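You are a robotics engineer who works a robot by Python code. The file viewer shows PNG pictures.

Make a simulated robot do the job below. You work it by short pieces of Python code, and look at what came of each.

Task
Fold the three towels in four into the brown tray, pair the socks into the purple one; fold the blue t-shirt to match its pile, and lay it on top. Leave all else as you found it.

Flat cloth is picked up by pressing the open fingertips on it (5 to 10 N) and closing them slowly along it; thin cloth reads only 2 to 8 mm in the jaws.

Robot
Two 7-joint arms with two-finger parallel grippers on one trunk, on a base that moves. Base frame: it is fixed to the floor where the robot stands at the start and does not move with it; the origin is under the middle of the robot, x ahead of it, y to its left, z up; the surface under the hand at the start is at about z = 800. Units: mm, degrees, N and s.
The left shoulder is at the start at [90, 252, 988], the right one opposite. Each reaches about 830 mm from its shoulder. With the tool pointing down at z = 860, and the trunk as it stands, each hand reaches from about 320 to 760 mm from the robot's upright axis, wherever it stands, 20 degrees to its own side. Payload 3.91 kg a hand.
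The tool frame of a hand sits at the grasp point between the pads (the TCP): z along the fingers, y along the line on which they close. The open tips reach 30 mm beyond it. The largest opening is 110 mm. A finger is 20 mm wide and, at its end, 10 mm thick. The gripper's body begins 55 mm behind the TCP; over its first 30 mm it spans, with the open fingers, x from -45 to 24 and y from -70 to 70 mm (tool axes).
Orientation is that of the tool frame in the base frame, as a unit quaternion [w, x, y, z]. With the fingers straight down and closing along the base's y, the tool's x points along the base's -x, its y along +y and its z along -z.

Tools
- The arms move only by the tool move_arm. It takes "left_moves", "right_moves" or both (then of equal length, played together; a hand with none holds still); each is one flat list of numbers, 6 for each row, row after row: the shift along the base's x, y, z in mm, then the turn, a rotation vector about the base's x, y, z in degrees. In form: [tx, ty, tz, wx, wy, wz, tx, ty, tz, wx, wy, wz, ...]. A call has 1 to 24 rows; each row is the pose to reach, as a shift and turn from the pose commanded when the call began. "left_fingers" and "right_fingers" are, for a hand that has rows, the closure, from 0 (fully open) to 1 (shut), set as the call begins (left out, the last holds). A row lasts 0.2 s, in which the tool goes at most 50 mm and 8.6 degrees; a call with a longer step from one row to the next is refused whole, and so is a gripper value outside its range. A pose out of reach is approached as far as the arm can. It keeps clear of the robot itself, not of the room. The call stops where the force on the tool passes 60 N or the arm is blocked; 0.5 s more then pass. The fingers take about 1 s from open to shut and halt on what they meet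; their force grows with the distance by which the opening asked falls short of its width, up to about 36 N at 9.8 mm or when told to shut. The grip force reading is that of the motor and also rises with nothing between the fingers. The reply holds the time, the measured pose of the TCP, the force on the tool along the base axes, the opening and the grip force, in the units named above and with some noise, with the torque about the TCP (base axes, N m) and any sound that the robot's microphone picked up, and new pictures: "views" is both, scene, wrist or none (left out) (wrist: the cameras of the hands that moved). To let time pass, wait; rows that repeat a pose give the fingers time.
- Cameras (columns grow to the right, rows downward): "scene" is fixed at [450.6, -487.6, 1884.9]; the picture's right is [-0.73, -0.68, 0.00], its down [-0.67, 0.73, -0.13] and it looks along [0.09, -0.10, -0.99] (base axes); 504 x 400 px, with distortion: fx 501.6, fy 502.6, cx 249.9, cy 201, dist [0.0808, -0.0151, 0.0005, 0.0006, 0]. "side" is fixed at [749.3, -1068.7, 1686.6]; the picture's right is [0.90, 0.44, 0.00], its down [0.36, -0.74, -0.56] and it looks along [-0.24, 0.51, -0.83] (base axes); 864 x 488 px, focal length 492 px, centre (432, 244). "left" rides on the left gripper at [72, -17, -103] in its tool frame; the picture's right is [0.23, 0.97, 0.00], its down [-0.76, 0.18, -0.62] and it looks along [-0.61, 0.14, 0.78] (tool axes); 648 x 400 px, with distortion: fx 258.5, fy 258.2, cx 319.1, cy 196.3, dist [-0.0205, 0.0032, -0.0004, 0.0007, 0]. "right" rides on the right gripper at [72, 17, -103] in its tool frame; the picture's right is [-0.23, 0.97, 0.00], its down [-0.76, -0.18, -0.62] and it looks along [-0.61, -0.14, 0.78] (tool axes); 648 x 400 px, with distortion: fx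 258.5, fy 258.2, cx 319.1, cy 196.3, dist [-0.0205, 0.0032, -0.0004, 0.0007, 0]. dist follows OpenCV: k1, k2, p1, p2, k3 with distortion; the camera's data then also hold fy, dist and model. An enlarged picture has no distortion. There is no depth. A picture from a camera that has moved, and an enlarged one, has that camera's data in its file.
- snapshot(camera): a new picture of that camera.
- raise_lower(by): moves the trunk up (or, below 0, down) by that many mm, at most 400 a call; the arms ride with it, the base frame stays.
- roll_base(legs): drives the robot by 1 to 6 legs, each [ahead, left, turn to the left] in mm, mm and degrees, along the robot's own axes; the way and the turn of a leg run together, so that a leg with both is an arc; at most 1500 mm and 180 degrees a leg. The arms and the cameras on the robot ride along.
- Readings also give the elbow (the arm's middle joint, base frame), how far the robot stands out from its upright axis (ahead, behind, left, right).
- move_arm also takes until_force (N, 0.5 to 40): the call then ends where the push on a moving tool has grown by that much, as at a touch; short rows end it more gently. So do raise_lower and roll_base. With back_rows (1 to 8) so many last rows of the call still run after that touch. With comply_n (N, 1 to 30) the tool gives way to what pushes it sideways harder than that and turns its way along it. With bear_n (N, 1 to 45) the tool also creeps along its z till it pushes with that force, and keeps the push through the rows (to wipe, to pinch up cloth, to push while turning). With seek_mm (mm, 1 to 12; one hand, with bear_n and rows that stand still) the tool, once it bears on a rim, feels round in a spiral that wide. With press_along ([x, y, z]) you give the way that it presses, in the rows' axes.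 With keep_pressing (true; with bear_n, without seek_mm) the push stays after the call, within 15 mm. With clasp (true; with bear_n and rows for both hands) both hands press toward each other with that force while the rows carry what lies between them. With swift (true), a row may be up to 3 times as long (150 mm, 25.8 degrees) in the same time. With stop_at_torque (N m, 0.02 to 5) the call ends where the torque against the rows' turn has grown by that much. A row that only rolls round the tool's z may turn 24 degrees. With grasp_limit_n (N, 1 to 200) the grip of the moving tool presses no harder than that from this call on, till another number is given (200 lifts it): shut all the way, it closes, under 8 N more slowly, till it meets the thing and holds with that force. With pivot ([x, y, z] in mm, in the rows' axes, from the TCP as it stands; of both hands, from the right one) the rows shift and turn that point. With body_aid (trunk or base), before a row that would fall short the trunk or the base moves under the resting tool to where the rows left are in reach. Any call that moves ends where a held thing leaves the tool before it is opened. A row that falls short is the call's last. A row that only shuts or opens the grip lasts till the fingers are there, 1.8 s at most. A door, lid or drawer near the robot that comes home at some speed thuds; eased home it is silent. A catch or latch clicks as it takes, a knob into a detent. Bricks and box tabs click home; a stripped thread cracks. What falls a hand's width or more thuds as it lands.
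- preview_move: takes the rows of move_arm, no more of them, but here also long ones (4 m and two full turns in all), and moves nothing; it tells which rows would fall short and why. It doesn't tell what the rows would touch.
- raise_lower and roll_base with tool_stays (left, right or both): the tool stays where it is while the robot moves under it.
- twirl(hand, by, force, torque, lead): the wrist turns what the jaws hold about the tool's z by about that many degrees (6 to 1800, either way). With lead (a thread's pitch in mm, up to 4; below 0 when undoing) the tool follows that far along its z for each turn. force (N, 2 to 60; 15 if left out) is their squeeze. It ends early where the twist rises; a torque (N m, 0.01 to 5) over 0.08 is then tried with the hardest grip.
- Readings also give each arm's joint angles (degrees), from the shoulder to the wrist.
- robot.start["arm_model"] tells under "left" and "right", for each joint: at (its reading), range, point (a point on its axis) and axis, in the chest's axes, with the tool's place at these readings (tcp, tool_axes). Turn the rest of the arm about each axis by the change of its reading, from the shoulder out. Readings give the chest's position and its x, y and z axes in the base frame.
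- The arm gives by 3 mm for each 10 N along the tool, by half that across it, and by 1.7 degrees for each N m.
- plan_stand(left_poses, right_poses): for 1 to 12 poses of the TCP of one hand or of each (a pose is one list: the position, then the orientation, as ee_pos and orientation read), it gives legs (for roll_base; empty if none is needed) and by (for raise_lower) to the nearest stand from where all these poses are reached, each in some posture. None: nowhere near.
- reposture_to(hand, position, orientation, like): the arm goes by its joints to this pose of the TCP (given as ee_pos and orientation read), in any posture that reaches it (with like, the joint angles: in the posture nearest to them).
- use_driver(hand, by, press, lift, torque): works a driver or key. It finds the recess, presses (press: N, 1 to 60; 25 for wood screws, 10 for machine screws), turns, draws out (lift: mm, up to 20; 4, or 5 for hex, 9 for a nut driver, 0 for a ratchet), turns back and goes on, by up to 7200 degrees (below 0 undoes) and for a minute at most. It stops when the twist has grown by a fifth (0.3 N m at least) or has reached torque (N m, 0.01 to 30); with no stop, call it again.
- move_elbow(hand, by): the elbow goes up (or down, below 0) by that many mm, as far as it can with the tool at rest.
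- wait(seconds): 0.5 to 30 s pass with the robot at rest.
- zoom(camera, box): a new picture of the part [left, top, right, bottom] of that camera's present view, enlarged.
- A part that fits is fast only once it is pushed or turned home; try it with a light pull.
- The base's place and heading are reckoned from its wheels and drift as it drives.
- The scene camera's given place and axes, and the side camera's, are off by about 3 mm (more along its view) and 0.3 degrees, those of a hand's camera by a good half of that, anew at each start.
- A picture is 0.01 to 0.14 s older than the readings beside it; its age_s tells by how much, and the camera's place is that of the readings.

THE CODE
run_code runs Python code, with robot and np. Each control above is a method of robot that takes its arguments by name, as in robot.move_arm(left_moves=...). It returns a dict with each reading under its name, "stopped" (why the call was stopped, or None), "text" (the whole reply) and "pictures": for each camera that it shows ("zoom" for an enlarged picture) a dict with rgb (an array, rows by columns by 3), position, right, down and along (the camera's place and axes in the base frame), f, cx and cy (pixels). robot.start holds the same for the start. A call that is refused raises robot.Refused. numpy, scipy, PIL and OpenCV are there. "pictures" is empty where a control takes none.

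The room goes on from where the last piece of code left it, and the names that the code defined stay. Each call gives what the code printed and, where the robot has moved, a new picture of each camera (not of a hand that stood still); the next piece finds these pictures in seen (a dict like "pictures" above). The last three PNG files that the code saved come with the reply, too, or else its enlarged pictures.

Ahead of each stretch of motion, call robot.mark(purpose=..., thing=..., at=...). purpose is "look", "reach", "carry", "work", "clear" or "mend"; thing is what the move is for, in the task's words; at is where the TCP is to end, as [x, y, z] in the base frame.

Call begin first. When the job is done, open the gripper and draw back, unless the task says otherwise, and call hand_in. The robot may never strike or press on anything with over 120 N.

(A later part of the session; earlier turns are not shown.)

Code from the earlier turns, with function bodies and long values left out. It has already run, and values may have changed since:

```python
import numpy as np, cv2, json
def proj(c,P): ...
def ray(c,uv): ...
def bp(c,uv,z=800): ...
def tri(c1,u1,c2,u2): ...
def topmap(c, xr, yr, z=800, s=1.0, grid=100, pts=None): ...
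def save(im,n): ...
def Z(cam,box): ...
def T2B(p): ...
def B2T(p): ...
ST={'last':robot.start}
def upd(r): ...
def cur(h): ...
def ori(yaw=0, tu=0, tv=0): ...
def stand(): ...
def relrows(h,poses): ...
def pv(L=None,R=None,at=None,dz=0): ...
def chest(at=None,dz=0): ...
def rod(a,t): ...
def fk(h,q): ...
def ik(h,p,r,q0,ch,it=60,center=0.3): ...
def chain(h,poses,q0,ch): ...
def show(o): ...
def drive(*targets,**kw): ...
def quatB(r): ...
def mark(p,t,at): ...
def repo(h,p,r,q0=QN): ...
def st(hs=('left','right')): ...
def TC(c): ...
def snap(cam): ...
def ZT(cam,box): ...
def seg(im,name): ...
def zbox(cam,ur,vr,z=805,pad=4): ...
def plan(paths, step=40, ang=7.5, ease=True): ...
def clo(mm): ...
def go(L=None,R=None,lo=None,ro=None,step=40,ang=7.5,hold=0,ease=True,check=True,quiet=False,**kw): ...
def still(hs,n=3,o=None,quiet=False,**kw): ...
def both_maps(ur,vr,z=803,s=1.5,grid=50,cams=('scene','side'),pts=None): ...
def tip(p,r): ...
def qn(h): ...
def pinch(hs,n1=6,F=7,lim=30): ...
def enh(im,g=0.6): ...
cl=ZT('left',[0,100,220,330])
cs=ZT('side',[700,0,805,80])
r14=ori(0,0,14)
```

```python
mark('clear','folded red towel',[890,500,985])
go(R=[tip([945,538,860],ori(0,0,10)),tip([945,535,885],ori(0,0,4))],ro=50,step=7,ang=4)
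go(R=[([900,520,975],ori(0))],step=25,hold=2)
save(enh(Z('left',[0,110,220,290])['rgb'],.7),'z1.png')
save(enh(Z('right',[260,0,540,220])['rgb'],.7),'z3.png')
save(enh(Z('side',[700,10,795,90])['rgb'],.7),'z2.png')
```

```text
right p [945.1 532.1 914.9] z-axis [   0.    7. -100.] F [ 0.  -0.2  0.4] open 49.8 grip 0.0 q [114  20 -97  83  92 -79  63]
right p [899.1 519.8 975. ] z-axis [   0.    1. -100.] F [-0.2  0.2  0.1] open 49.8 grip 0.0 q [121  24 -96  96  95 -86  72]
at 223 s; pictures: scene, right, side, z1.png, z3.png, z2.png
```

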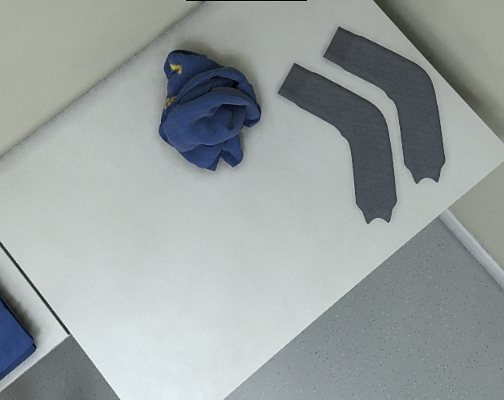

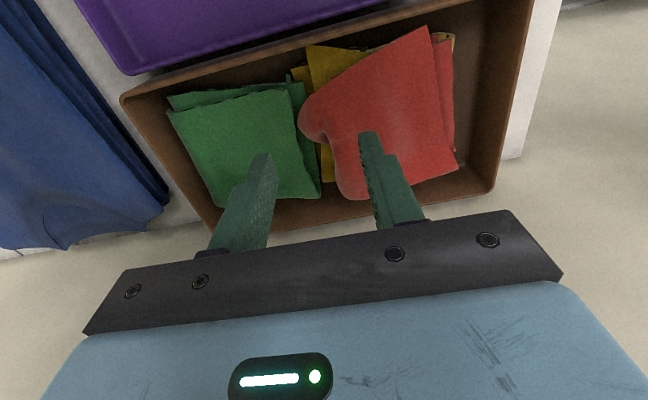

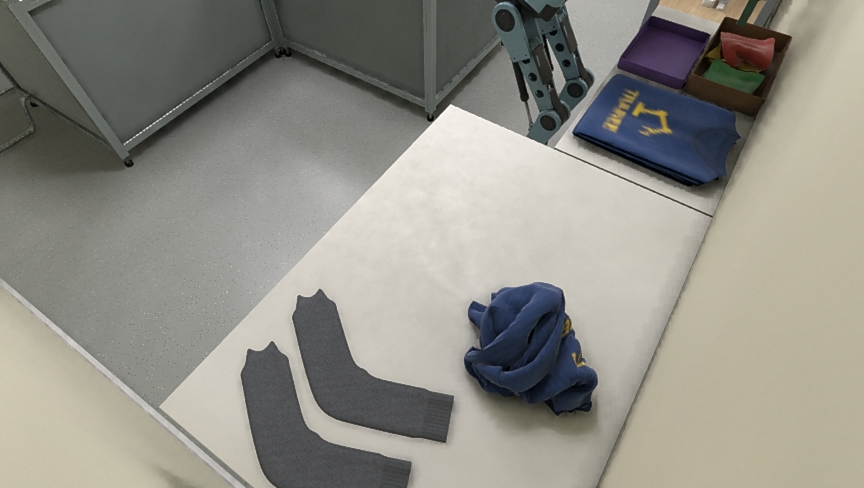

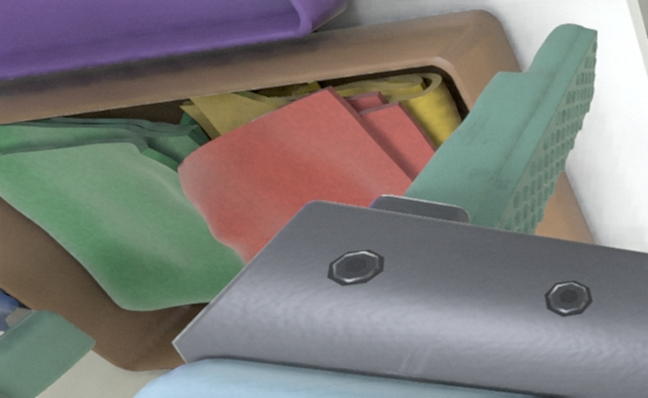

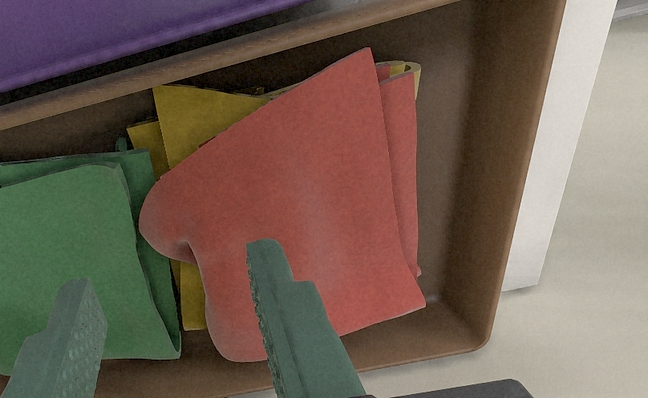

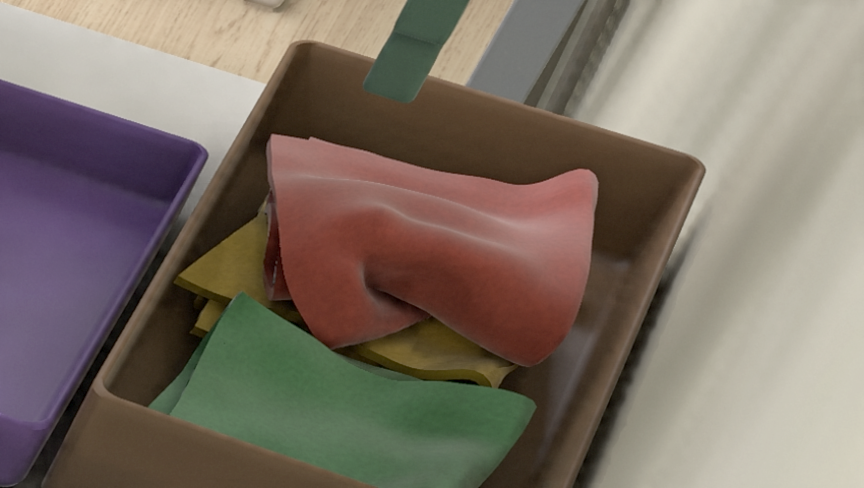

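```python
cs=ZT('side',[700,10,795,90]); cr=ZT('right',[260,0,540,220]); cl=ZT('left',[0,110,220,290])
for n,a,b in [('ear',(141,210),(328,346)),('L4c',(368,47),(271,134)),('L3c',(413,72),(311,137)),('farfold',(225,358),(535,362)),('dent',(190,255),(375,290)),('farloose',(426,307),(595,172))]:
    print(n,*tri(cr,a,cs,b))
print(tri(cr,(368,47),cl,(328,87)),tri(cr,(413,72),cl,(396,103)))
save(np.hstack([topmap(c,(820,1060),(450,700),z=845,s=2.4,grid=50) for c in(cr,cs)]),'m1.png')
```

```text
ear [922.8 496.5 822.6] 4.913621440303934
L4c [861.6 611.3 846.7] 2.0102806665644812
L3c [877.6 633.6 839.2] 1.4479849636750022
farfold [1013.7  523.4  838.1] 7.315044829378546
dent [936.3 518.3 845.5] 3.4015203080015377
farloose [995.  642.7 858.4] 0.7093560169796598
(array([863.8, 613.5, 840.4]), np.float64(0.9262005831680632)) (array([879.3, 636. , 833.5]), np.float64(0.966431135940914))
at 223 s; pictures: m1.png
```

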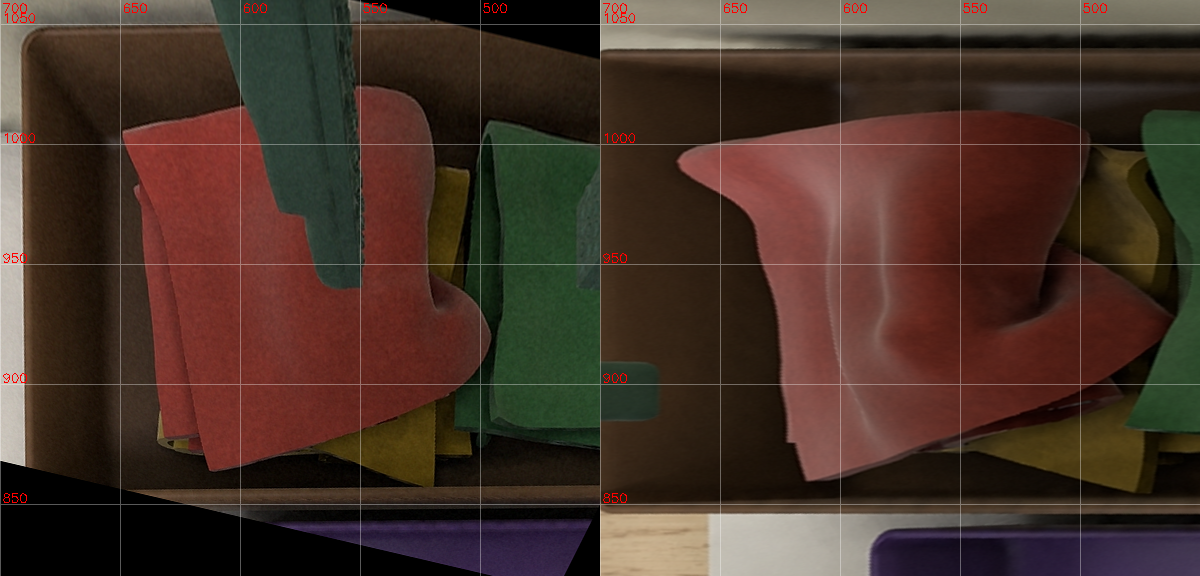

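```python
mark('mend','folded red towel',[920,509,859])
go(R=[([915,510,925],ori(70)),([921,509,895],ori(90)),([921,509,860],ori(90))],ro=48,step=20)
save(enh(Z('right',[140,0,520,240])['rgb'],.7),'z3.png')
save(enh(Z('side',[700,10,795,90])['rgb'],.7),'z2.png')
```

```text
right p [921.3 509.2 860.1] z-axis [   0.   -0. -100.] F [0.3 0.1 0.6] open 47.9 grip 0.0 q [ 110   22 -100   88   85  -78  -24]
at 227 s; pictures: scene, right, side, z3.png, z2.png
```

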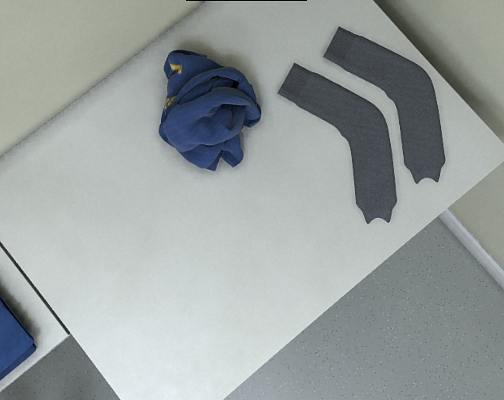

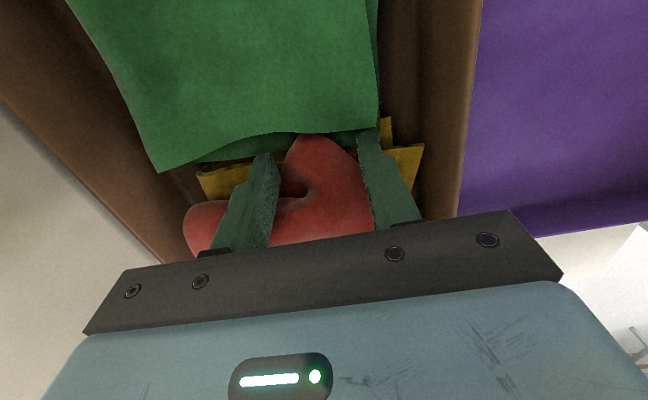

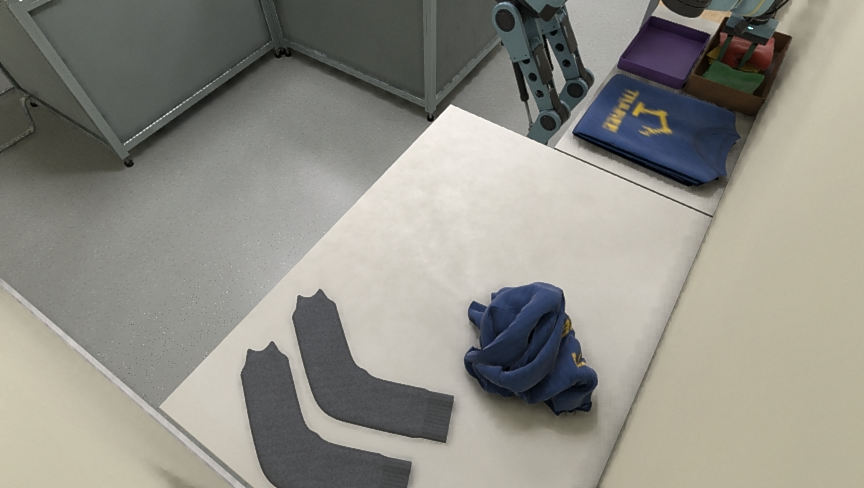

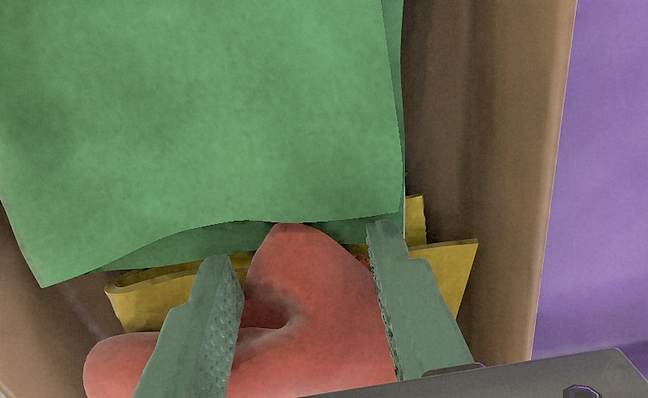

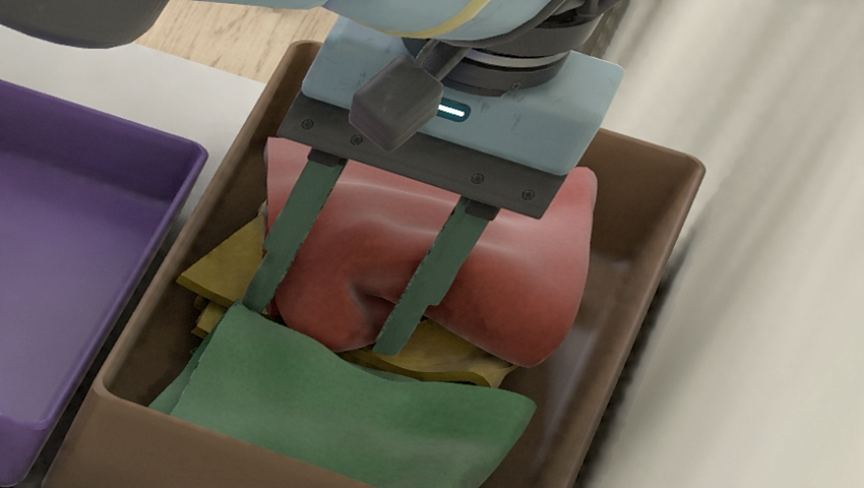

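```python
print(ST['last']['time']); st(('right',))
go(R=[([917,510,857],ori(90))],quiet=True)
still(('right',),n=4,o=0,grasp_limit_n=25)
save(enh(Z('right',[140,0,520,240])['rgb'],.7),'z1.png')
if ST['last']['right_opening']>2:
    go(R=[([908,506,872],ori(90)),([893,494,868],ori(84))],step=9)
save(enh(Z('right',[140,0,520,240])['rgb'],.7),'z3.png')
save(enh(Z('side',[700,10,795,90])['rgb'],.7),'z2.png')
```

```text
227.1
right p [921.3 509.2 860.1] z-axis [   0.   -0. -100.] F [0.3 0.1 0.6] open 47.9 grip 0.0 q [ 110   22 -100   88   85  -78  -24]
dt 2.1
right p [917.1 510.3 856.8] z-axis [   0.   -0. -100.] F [0.3 0.1 0.6] open 6.1 grip 21.6 q [ 110   23 -100   89   85  -78  -22]
right p [893.1 494.4 867.3] z-axis [  -0.   -0. -100.] F [0.3 0.3 0.2] open 5.7 grip 20.4 q [ 111   27 -101   97   85  -78  -13]
at 232 s; pictures: scene, right, side, z1.png, z3.png, z2.png
```

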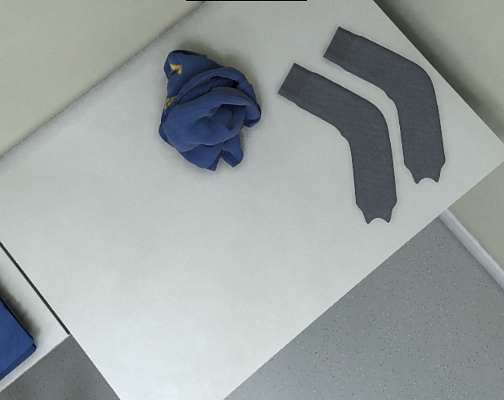

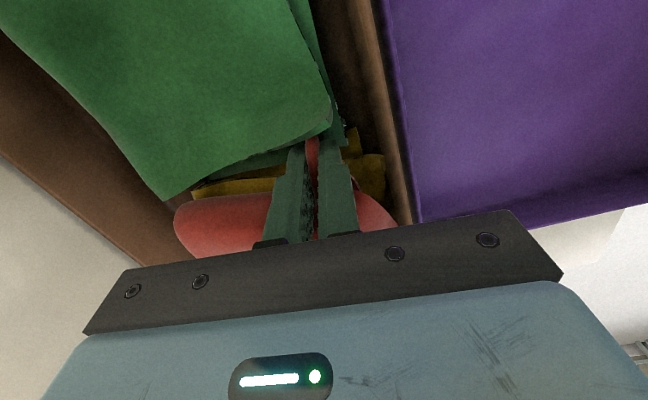

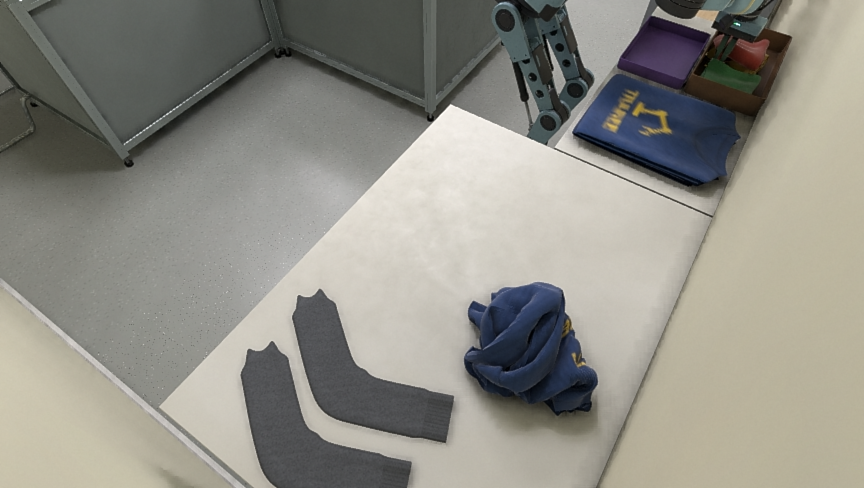

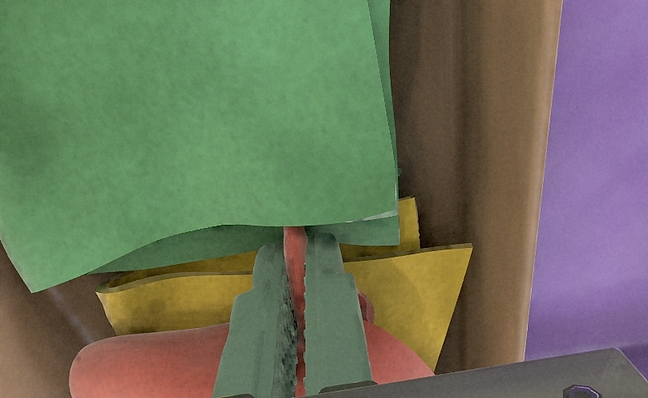

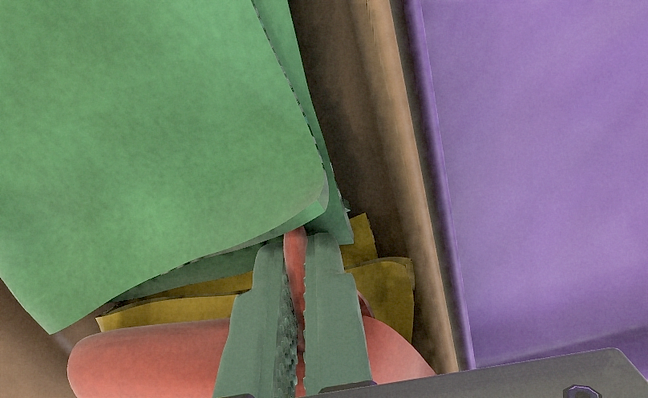

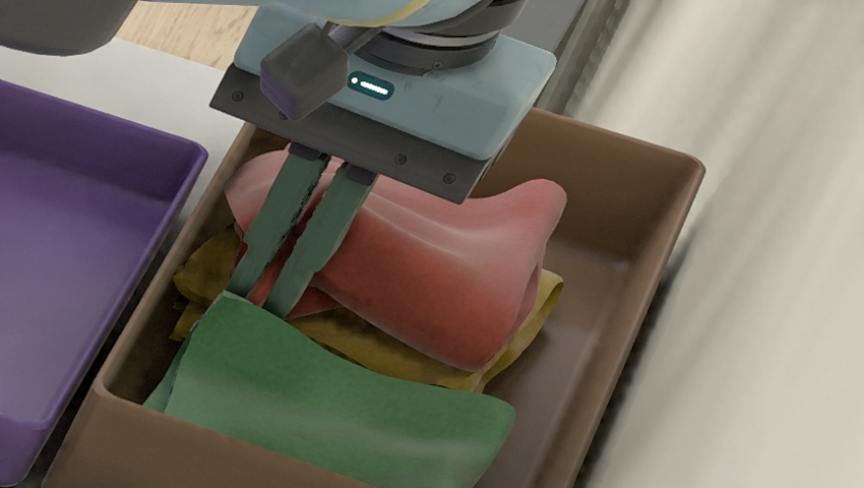

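```python
mark('mend','red towel',[880,540,1215])
seq=[tip([900,508,865],ori(86)),tip([918,540,940],ori(88,8)),tip([925,550,1060],ori(90,22)),tip([900,545,1195],ori(90,35))]
show(chain('right',seq,qn('right'),chest()))
go(R=seq,step=22,hold=2)
save(enh(Z('side',[680,0,810,110])['rgb'],.7),'z2.png')
save(enh(Z('left',[0,100,260,300])['rgb'],.7),'z1.png')
```

```text
[ 114   25 -100   95   88  -80  -15] err 0 margin 35 [ 772.  233. 1141.]
    [123  21 -99  96  89 -81 -12] err 0 margin 34 [ 777.  254. 1190.]
    [135  21 -94 102  87 -86  -9] err 0 margin 29 [ 761.  252. 1259.]
    [147  23 -86 106  88 -94  -7] err 0 margin 21 [ 728.  245. 1321.]
right p [ 882.5  544.  1220.1] z-axis [ 57.   0. -82.] F [ 0.4 -0.7 -0.1] open 5.3 grip 19.0 q [146  23 -84 106  87 -95  -8]
at 236 s; pictures: scene, right, side, z2.png, z1.png
```

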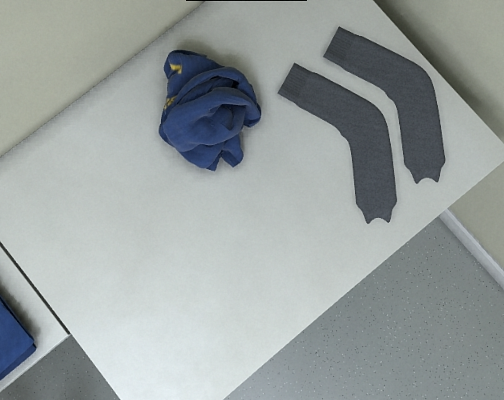

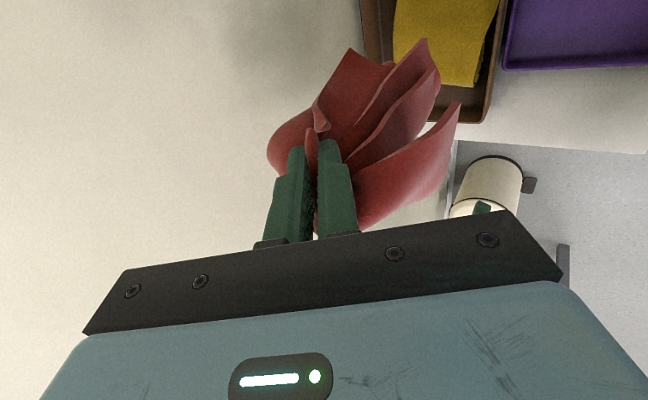

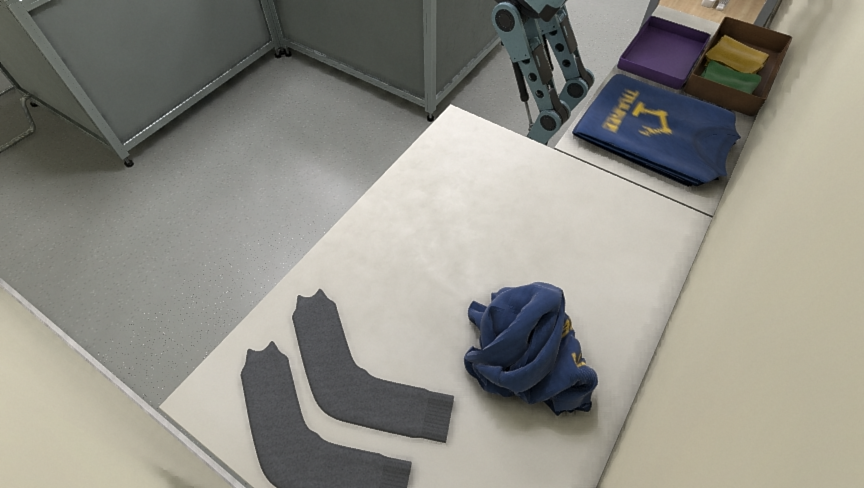

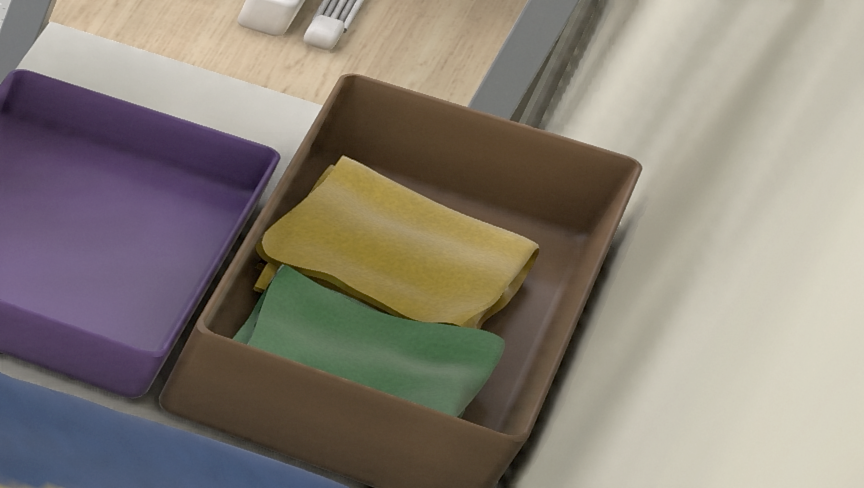

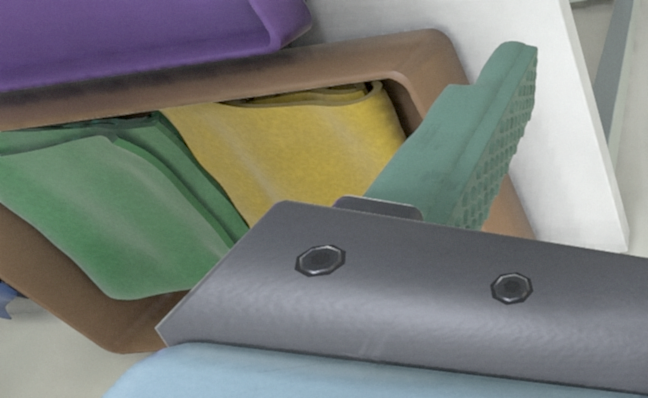

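```python
save(enh(Z('right',[230,10,500,250])['rgb'],.65),'z1.png')
```

```text
at 238 s; pictures: z1.png
```

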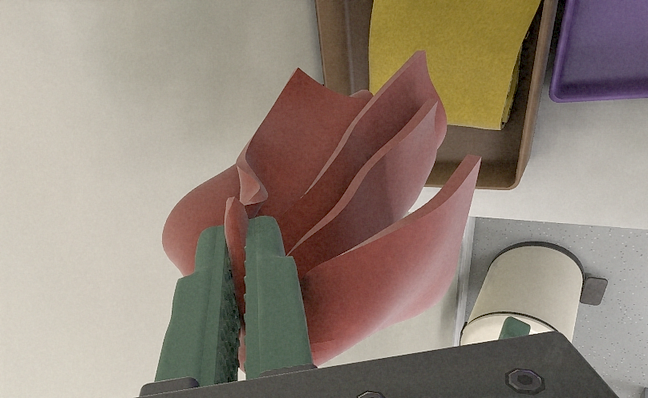

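```python
mark('mend','red towel',[640,-250,845])
go(R=[tip([880,500,1080],ori(88,15))],step=35)
drive((215,300,0),(200,-60,0))
st()
save(enh(Z('right',[200,0,520,250])['rgb'],.65),'z1.png')
save(enh(zbox('side',(560,800),(-280,-40),z=980,pad=40)['rgb'],.7),'z2.png')
```

```text
right p [ 872.5  500.3 1108.8] z-axis [ 26.   0. -96.] F [ 0.3 -0.1  0. ] open 5.3 grip 19.0 q [134  30 -88 109  95 -93  -9]
drive [[-180. -297.   -0.]
 [ -15. -360.    0.]] None -> stand [202.7 -81.2   0.4]
left p [642.8 141.7 974.9] z-axis [  -0.   -0. -100.] F [0.5 0.2 0.2] open 79.8 grip 0.0 q [118  51 -91 118  92 -90  46]
right p [ 678.5 -177.3 1109.2] z-axis [ 26.   0. -96.] F [ 0.4 -0.4 -0.1] open 5.3 grip 19.3 q [134  30 -88 109  95 -93  -9]
at 247 s; pictures: scene, right, left, side, z1.png, z2.png
```

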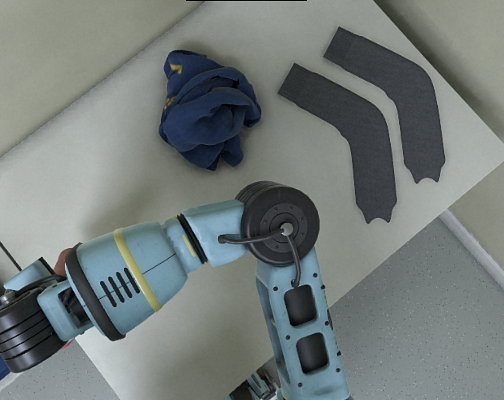

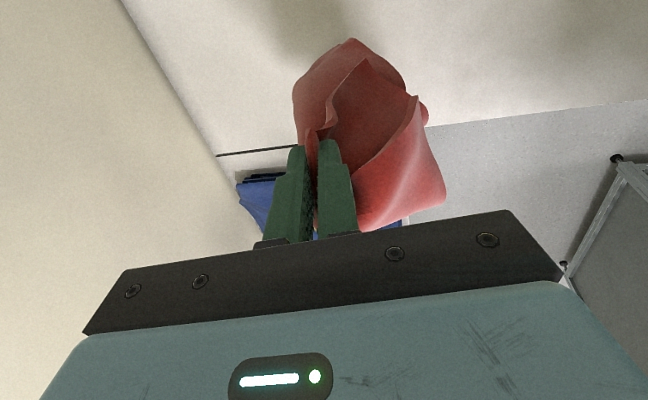

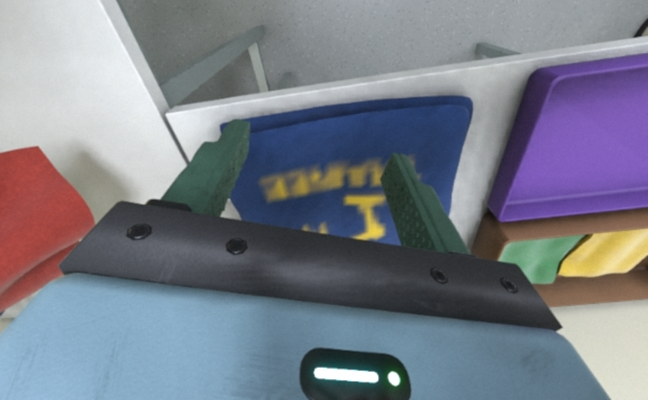

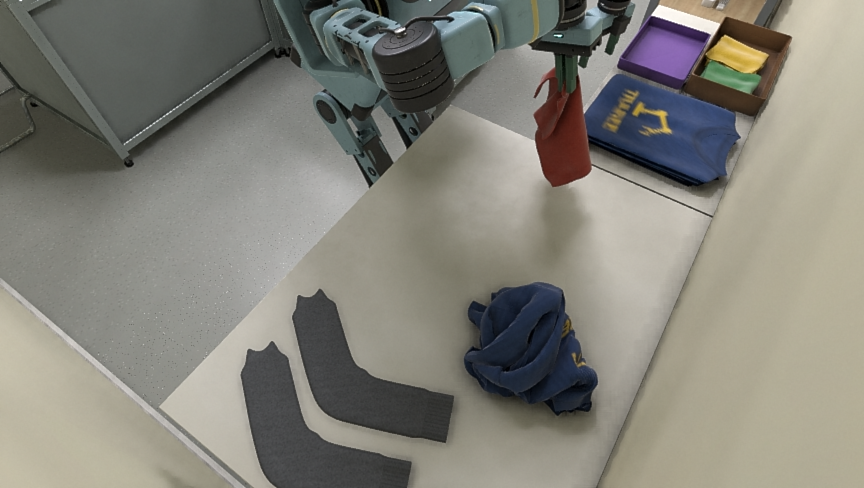

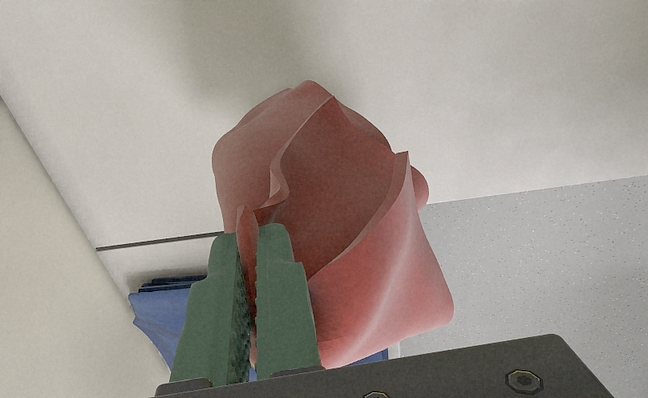

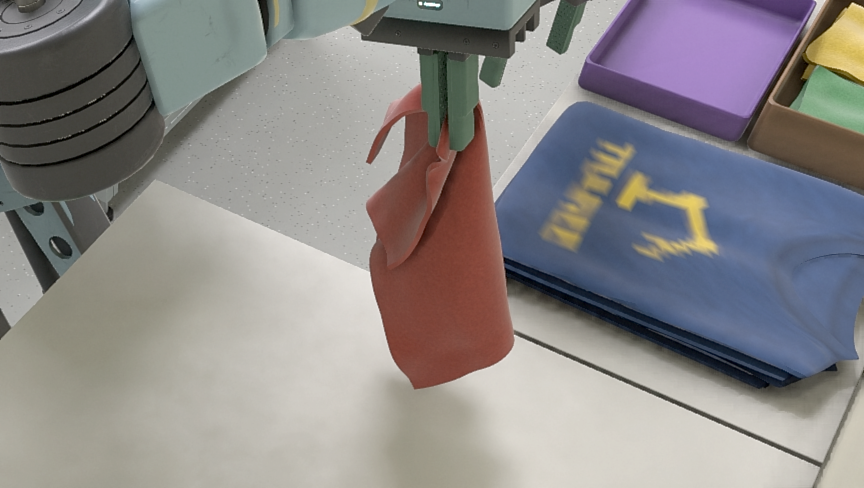

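```python
go(R=[tip([570,-245,1095],ori(90,10)),tip([545,-250,1060],ori(90,5)),tip([620,-250,985],ori(90,0)),tip([740,-250,880],ori(90,0)),tip([810,-250,828],ori(90,0))],step=28)
save(enh(Z('right',[200,0,648,280])['rgb'],.7),'z1.png')
save(both_maps((480,880),(-440,-60),z=810,s=1.5),'m1.png')
```

```text
right p [ 809.6 -249.7  858. ] z-axis [  -0.   -0. -100.] F [-0.2  0.2  0.3] open 5.3 grip 19.1 q [108  24 -97  69  88 -78 -45]
at 254 s; pictures: scene, right, side, z1.png, m1.png
```

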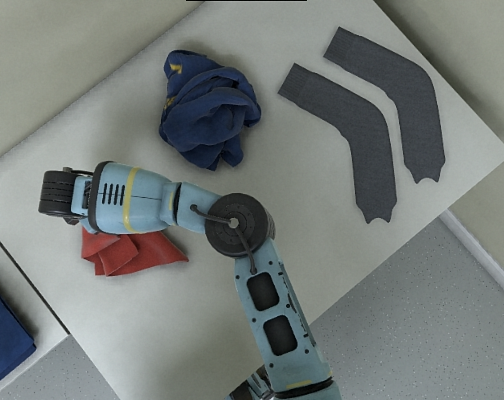

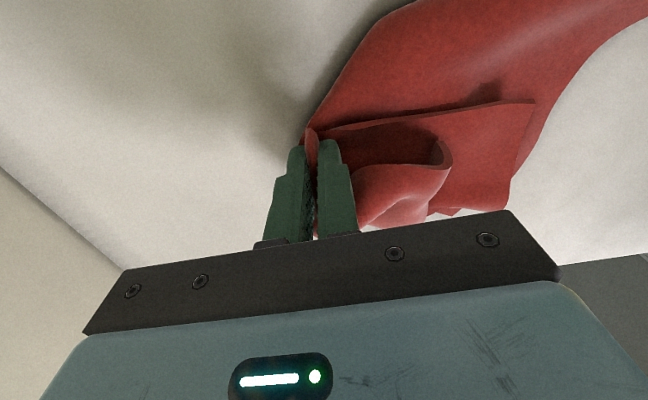

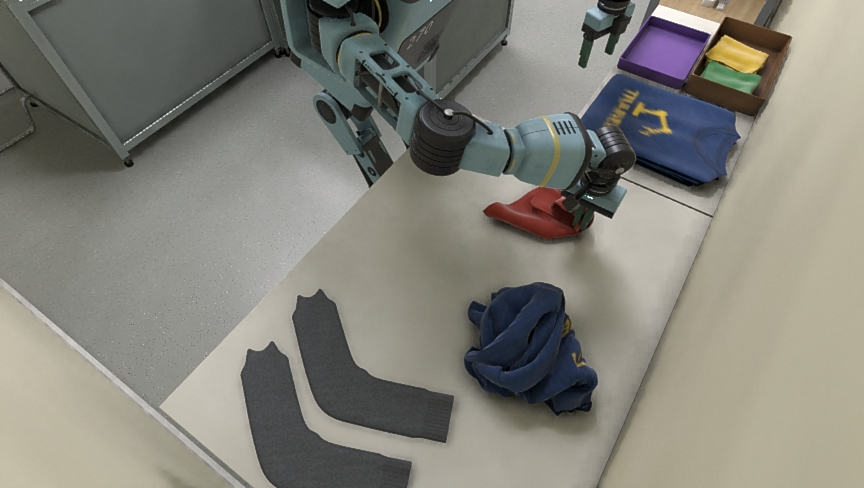

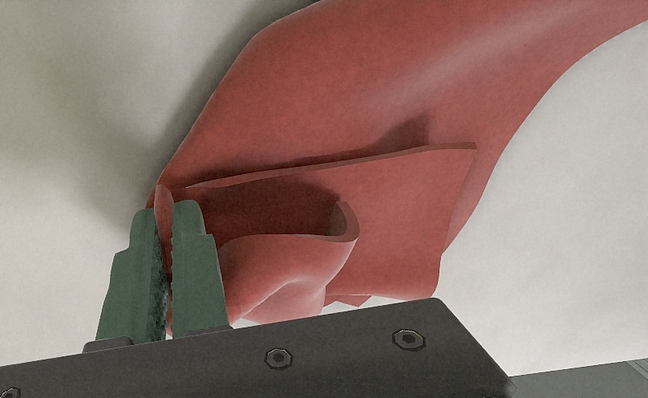

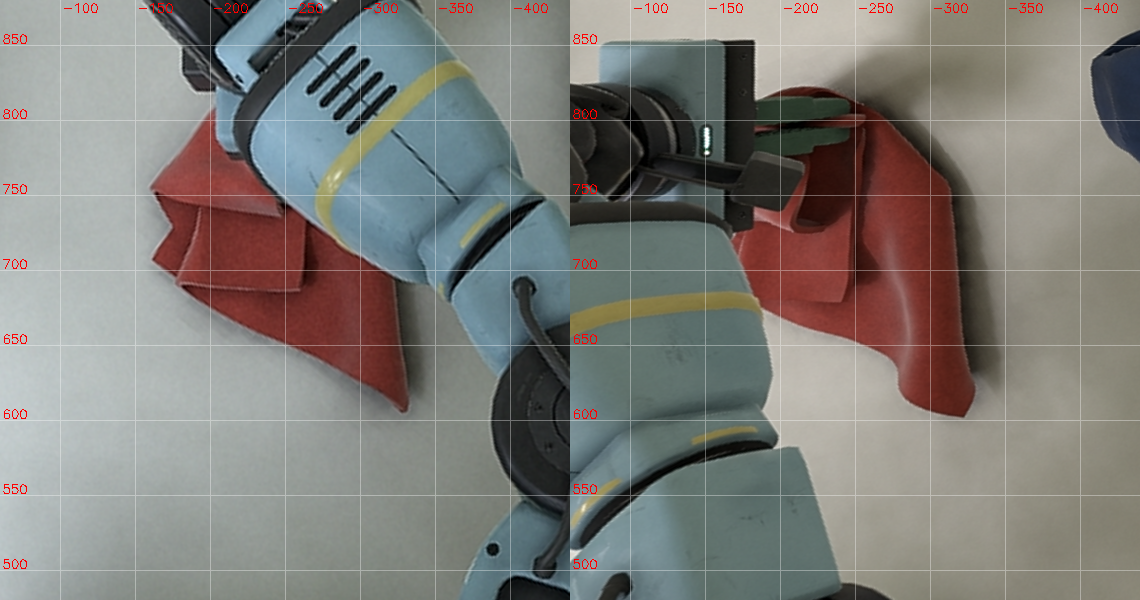

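```python
mark('clear','red towel',[700,-400,960])
go(R=[([808,-252,885],ori(90)),([700,-430,975],ori(90))],ro=44,step=28,hold=1)
a=zbox('scene',(590,850),(-360,-130),z=815); b=zbox('side',(590,850),(-360,-130),z=815)
save(enh(a['rgb'],0.8),'z1.png'); save(enh(b['rgb'],0.8),'z2.png')
save(np.hstack([topmap(c,(580,860),(-370,-120),z=815,s=2.4,grid=50) for c in(a,b)]),'m1.png')
```

```text
right p [ 700.9 -430.1  975.1] z-axis [   0.    0. -100.] F [-0.2 -0.1  0.4] open 44.5 grip 0.0 q [119  61 -93 102  92 -90 -49]
at 257 s; pictures: scene, right, side, z1.png, z2.png, m1.png
```

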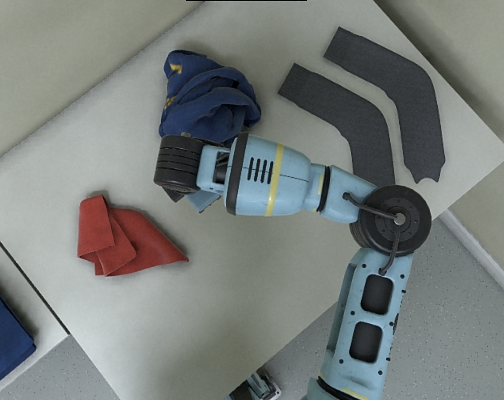

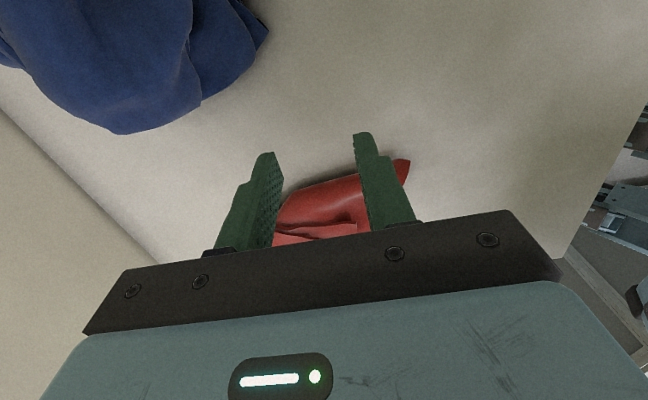

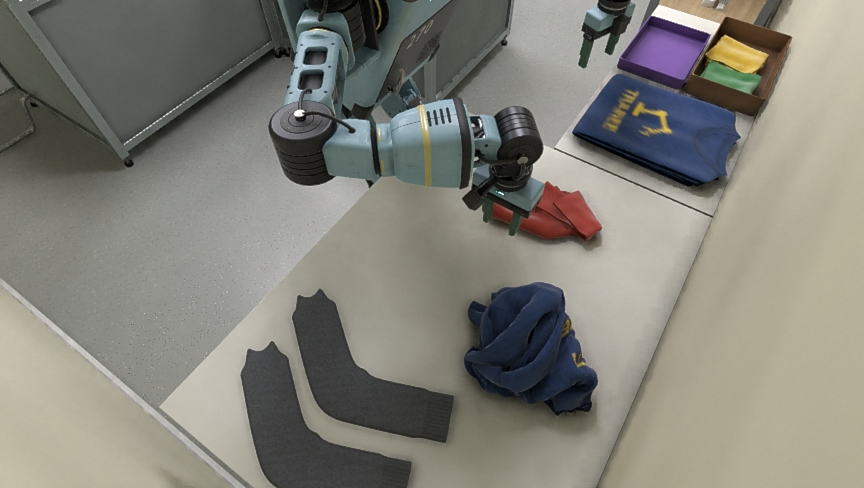

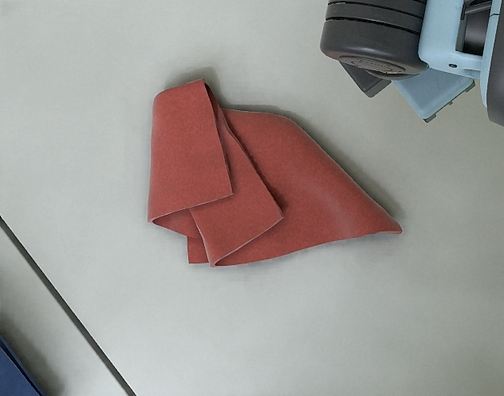

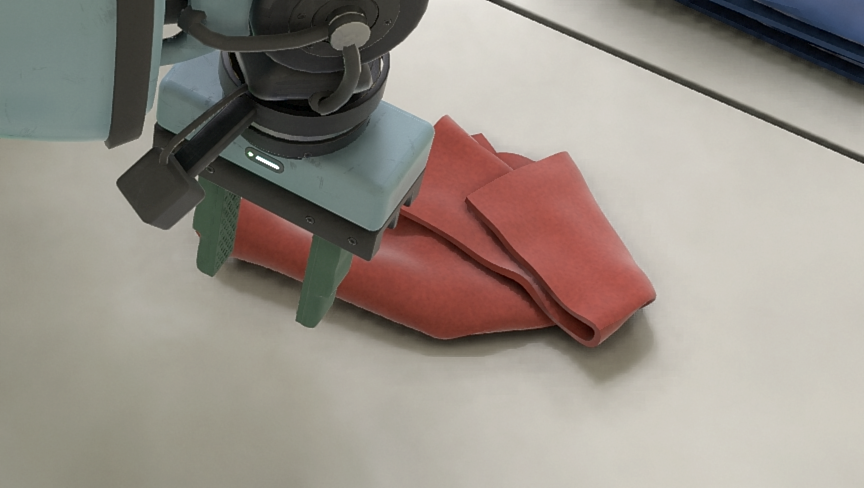

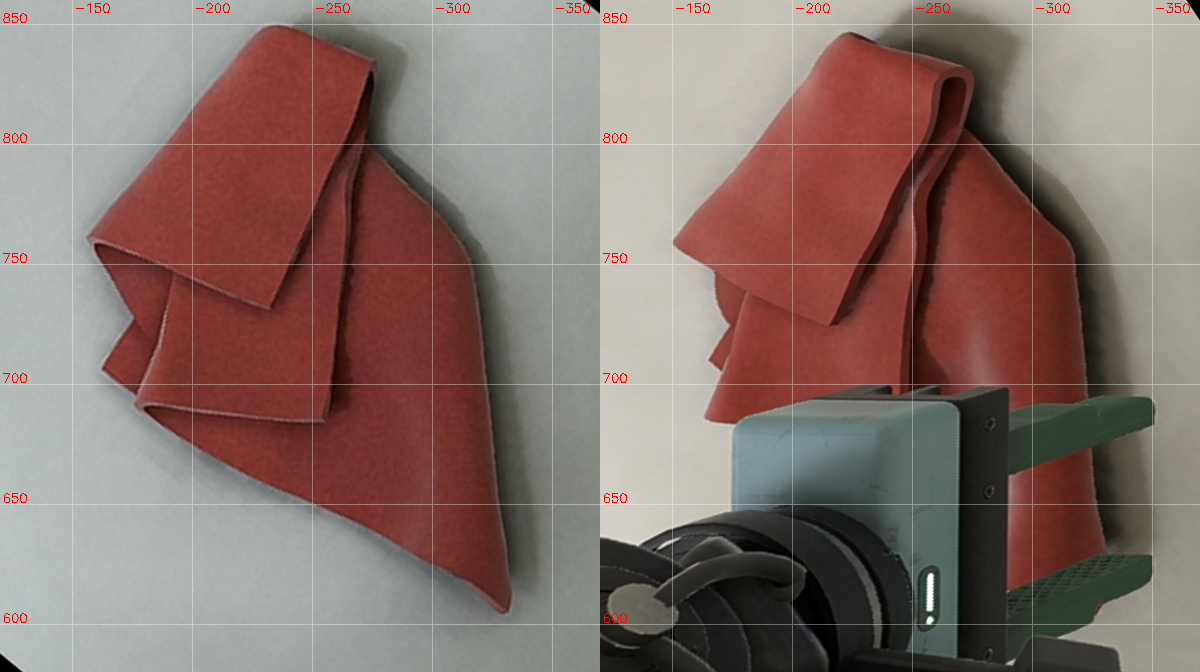

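```python
mark('mend','red towel',[630,-314,832])
go(R=[([640,-335,900],ori(120)),([630,-314,868],ori(127))],ro=36,step=28)
c=snap('right'); save(topmap(c,(560,760),(-380,-200),z=806,s=3,grid=50),'m1.png')
```

```text
right p [ 630.2 -313.6  868.4] z-axis [   0.    0. -100.] F [ 0.2 -0.1  0.3] open 36.1 grip 0.0 q [ 110   53 -102  119   80  -78  -60]
at 259 s; pictures: scene, right, side, m1.png
```

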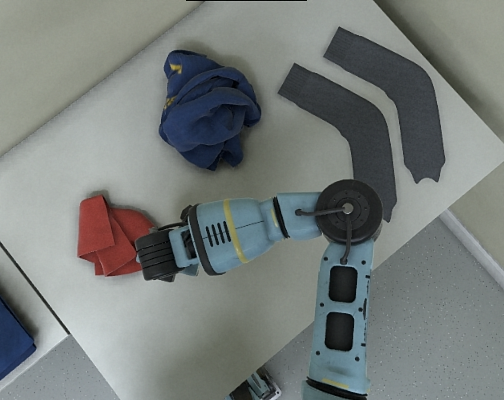

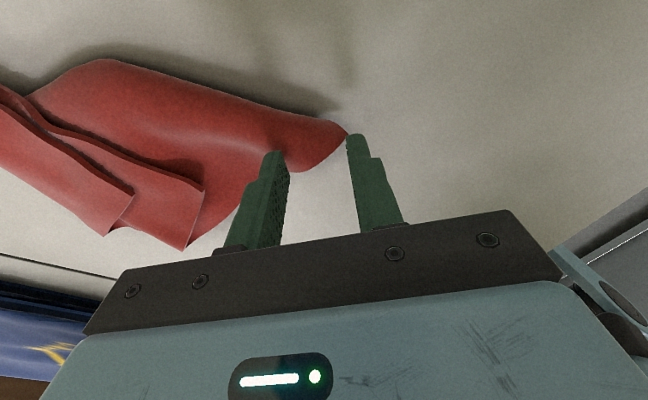

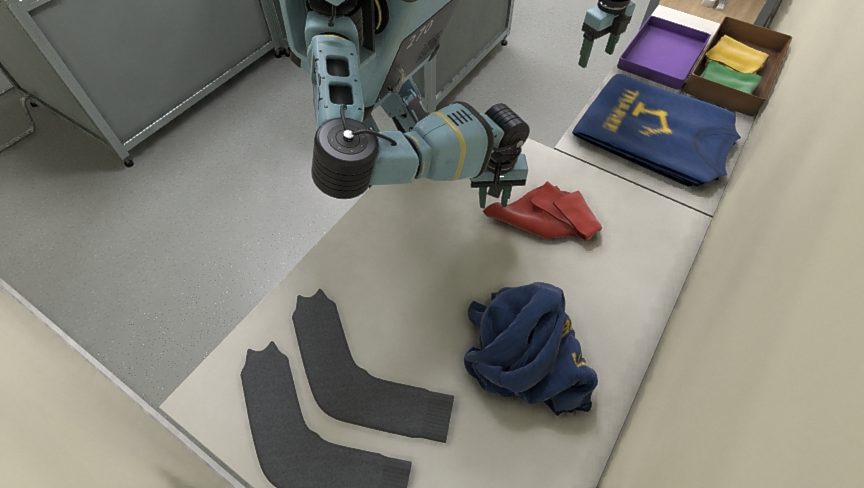

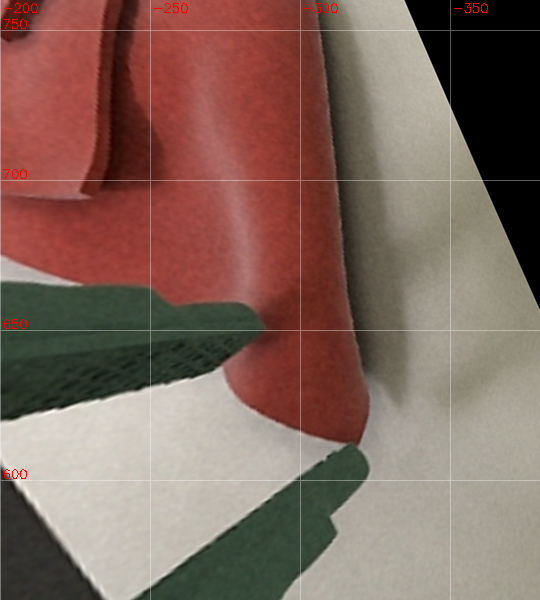

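```python
go(R=[([632,-309,885],ori(60)),([633,-309,872],ori(8)),([633,-309,842],ori(7))],ro=42,step=25)
pinch(('right',),n1=7)
save(enh(Z('right',[160,0,480,240])['rgb'],.7),'z1.png')
go(R=[([645,-295,930],ori(10)),([660,-270,1080],ori(25,10)),([640,-260,1215],ori(50,25))],step=30,hold=3)
save(enh(zbox('side',(560,740),(-340,-180),z=1000,pad=90)['rgb'],.7),'z2.png')
save(enh(Z('right',[160,0,520,260])['rgb'],.7),'z3.png')
```

```text
right p [ 632.6 -309.5  841. ] z-axis [  -0.   -0. -100.] F [ 0.1 -0.1  0.7] open 42.2 grip 0.2 q [103  52 -97 116  75 -79  60]
right p [ 632.5 -309.4  829.7] z-axis [   0.    0. -100.] F [-0.6 -0.8  5.5] open 42.2 grip 0.2 q [101  51 -97 116  74 -78  60]
dt 2.2
right p [ 633.  -308.1  829.8] z-axis [   0.    0. -100.] F [-0.3  1.   7. ] open 4.6 grip 29.7 q [101  51 -97 115  74 -78  60]
right p [ 639.2 -260.9 1212.5] z-axis [ 42.  -0. -91.] F [ 0.4 -0.2  0.1] open 4.6 grip 29.3 q [ 143   44  -77  118   98 -102   25]
at 271 s; pictures: scene, right, side, z1.png, z2.png, z3.png
```

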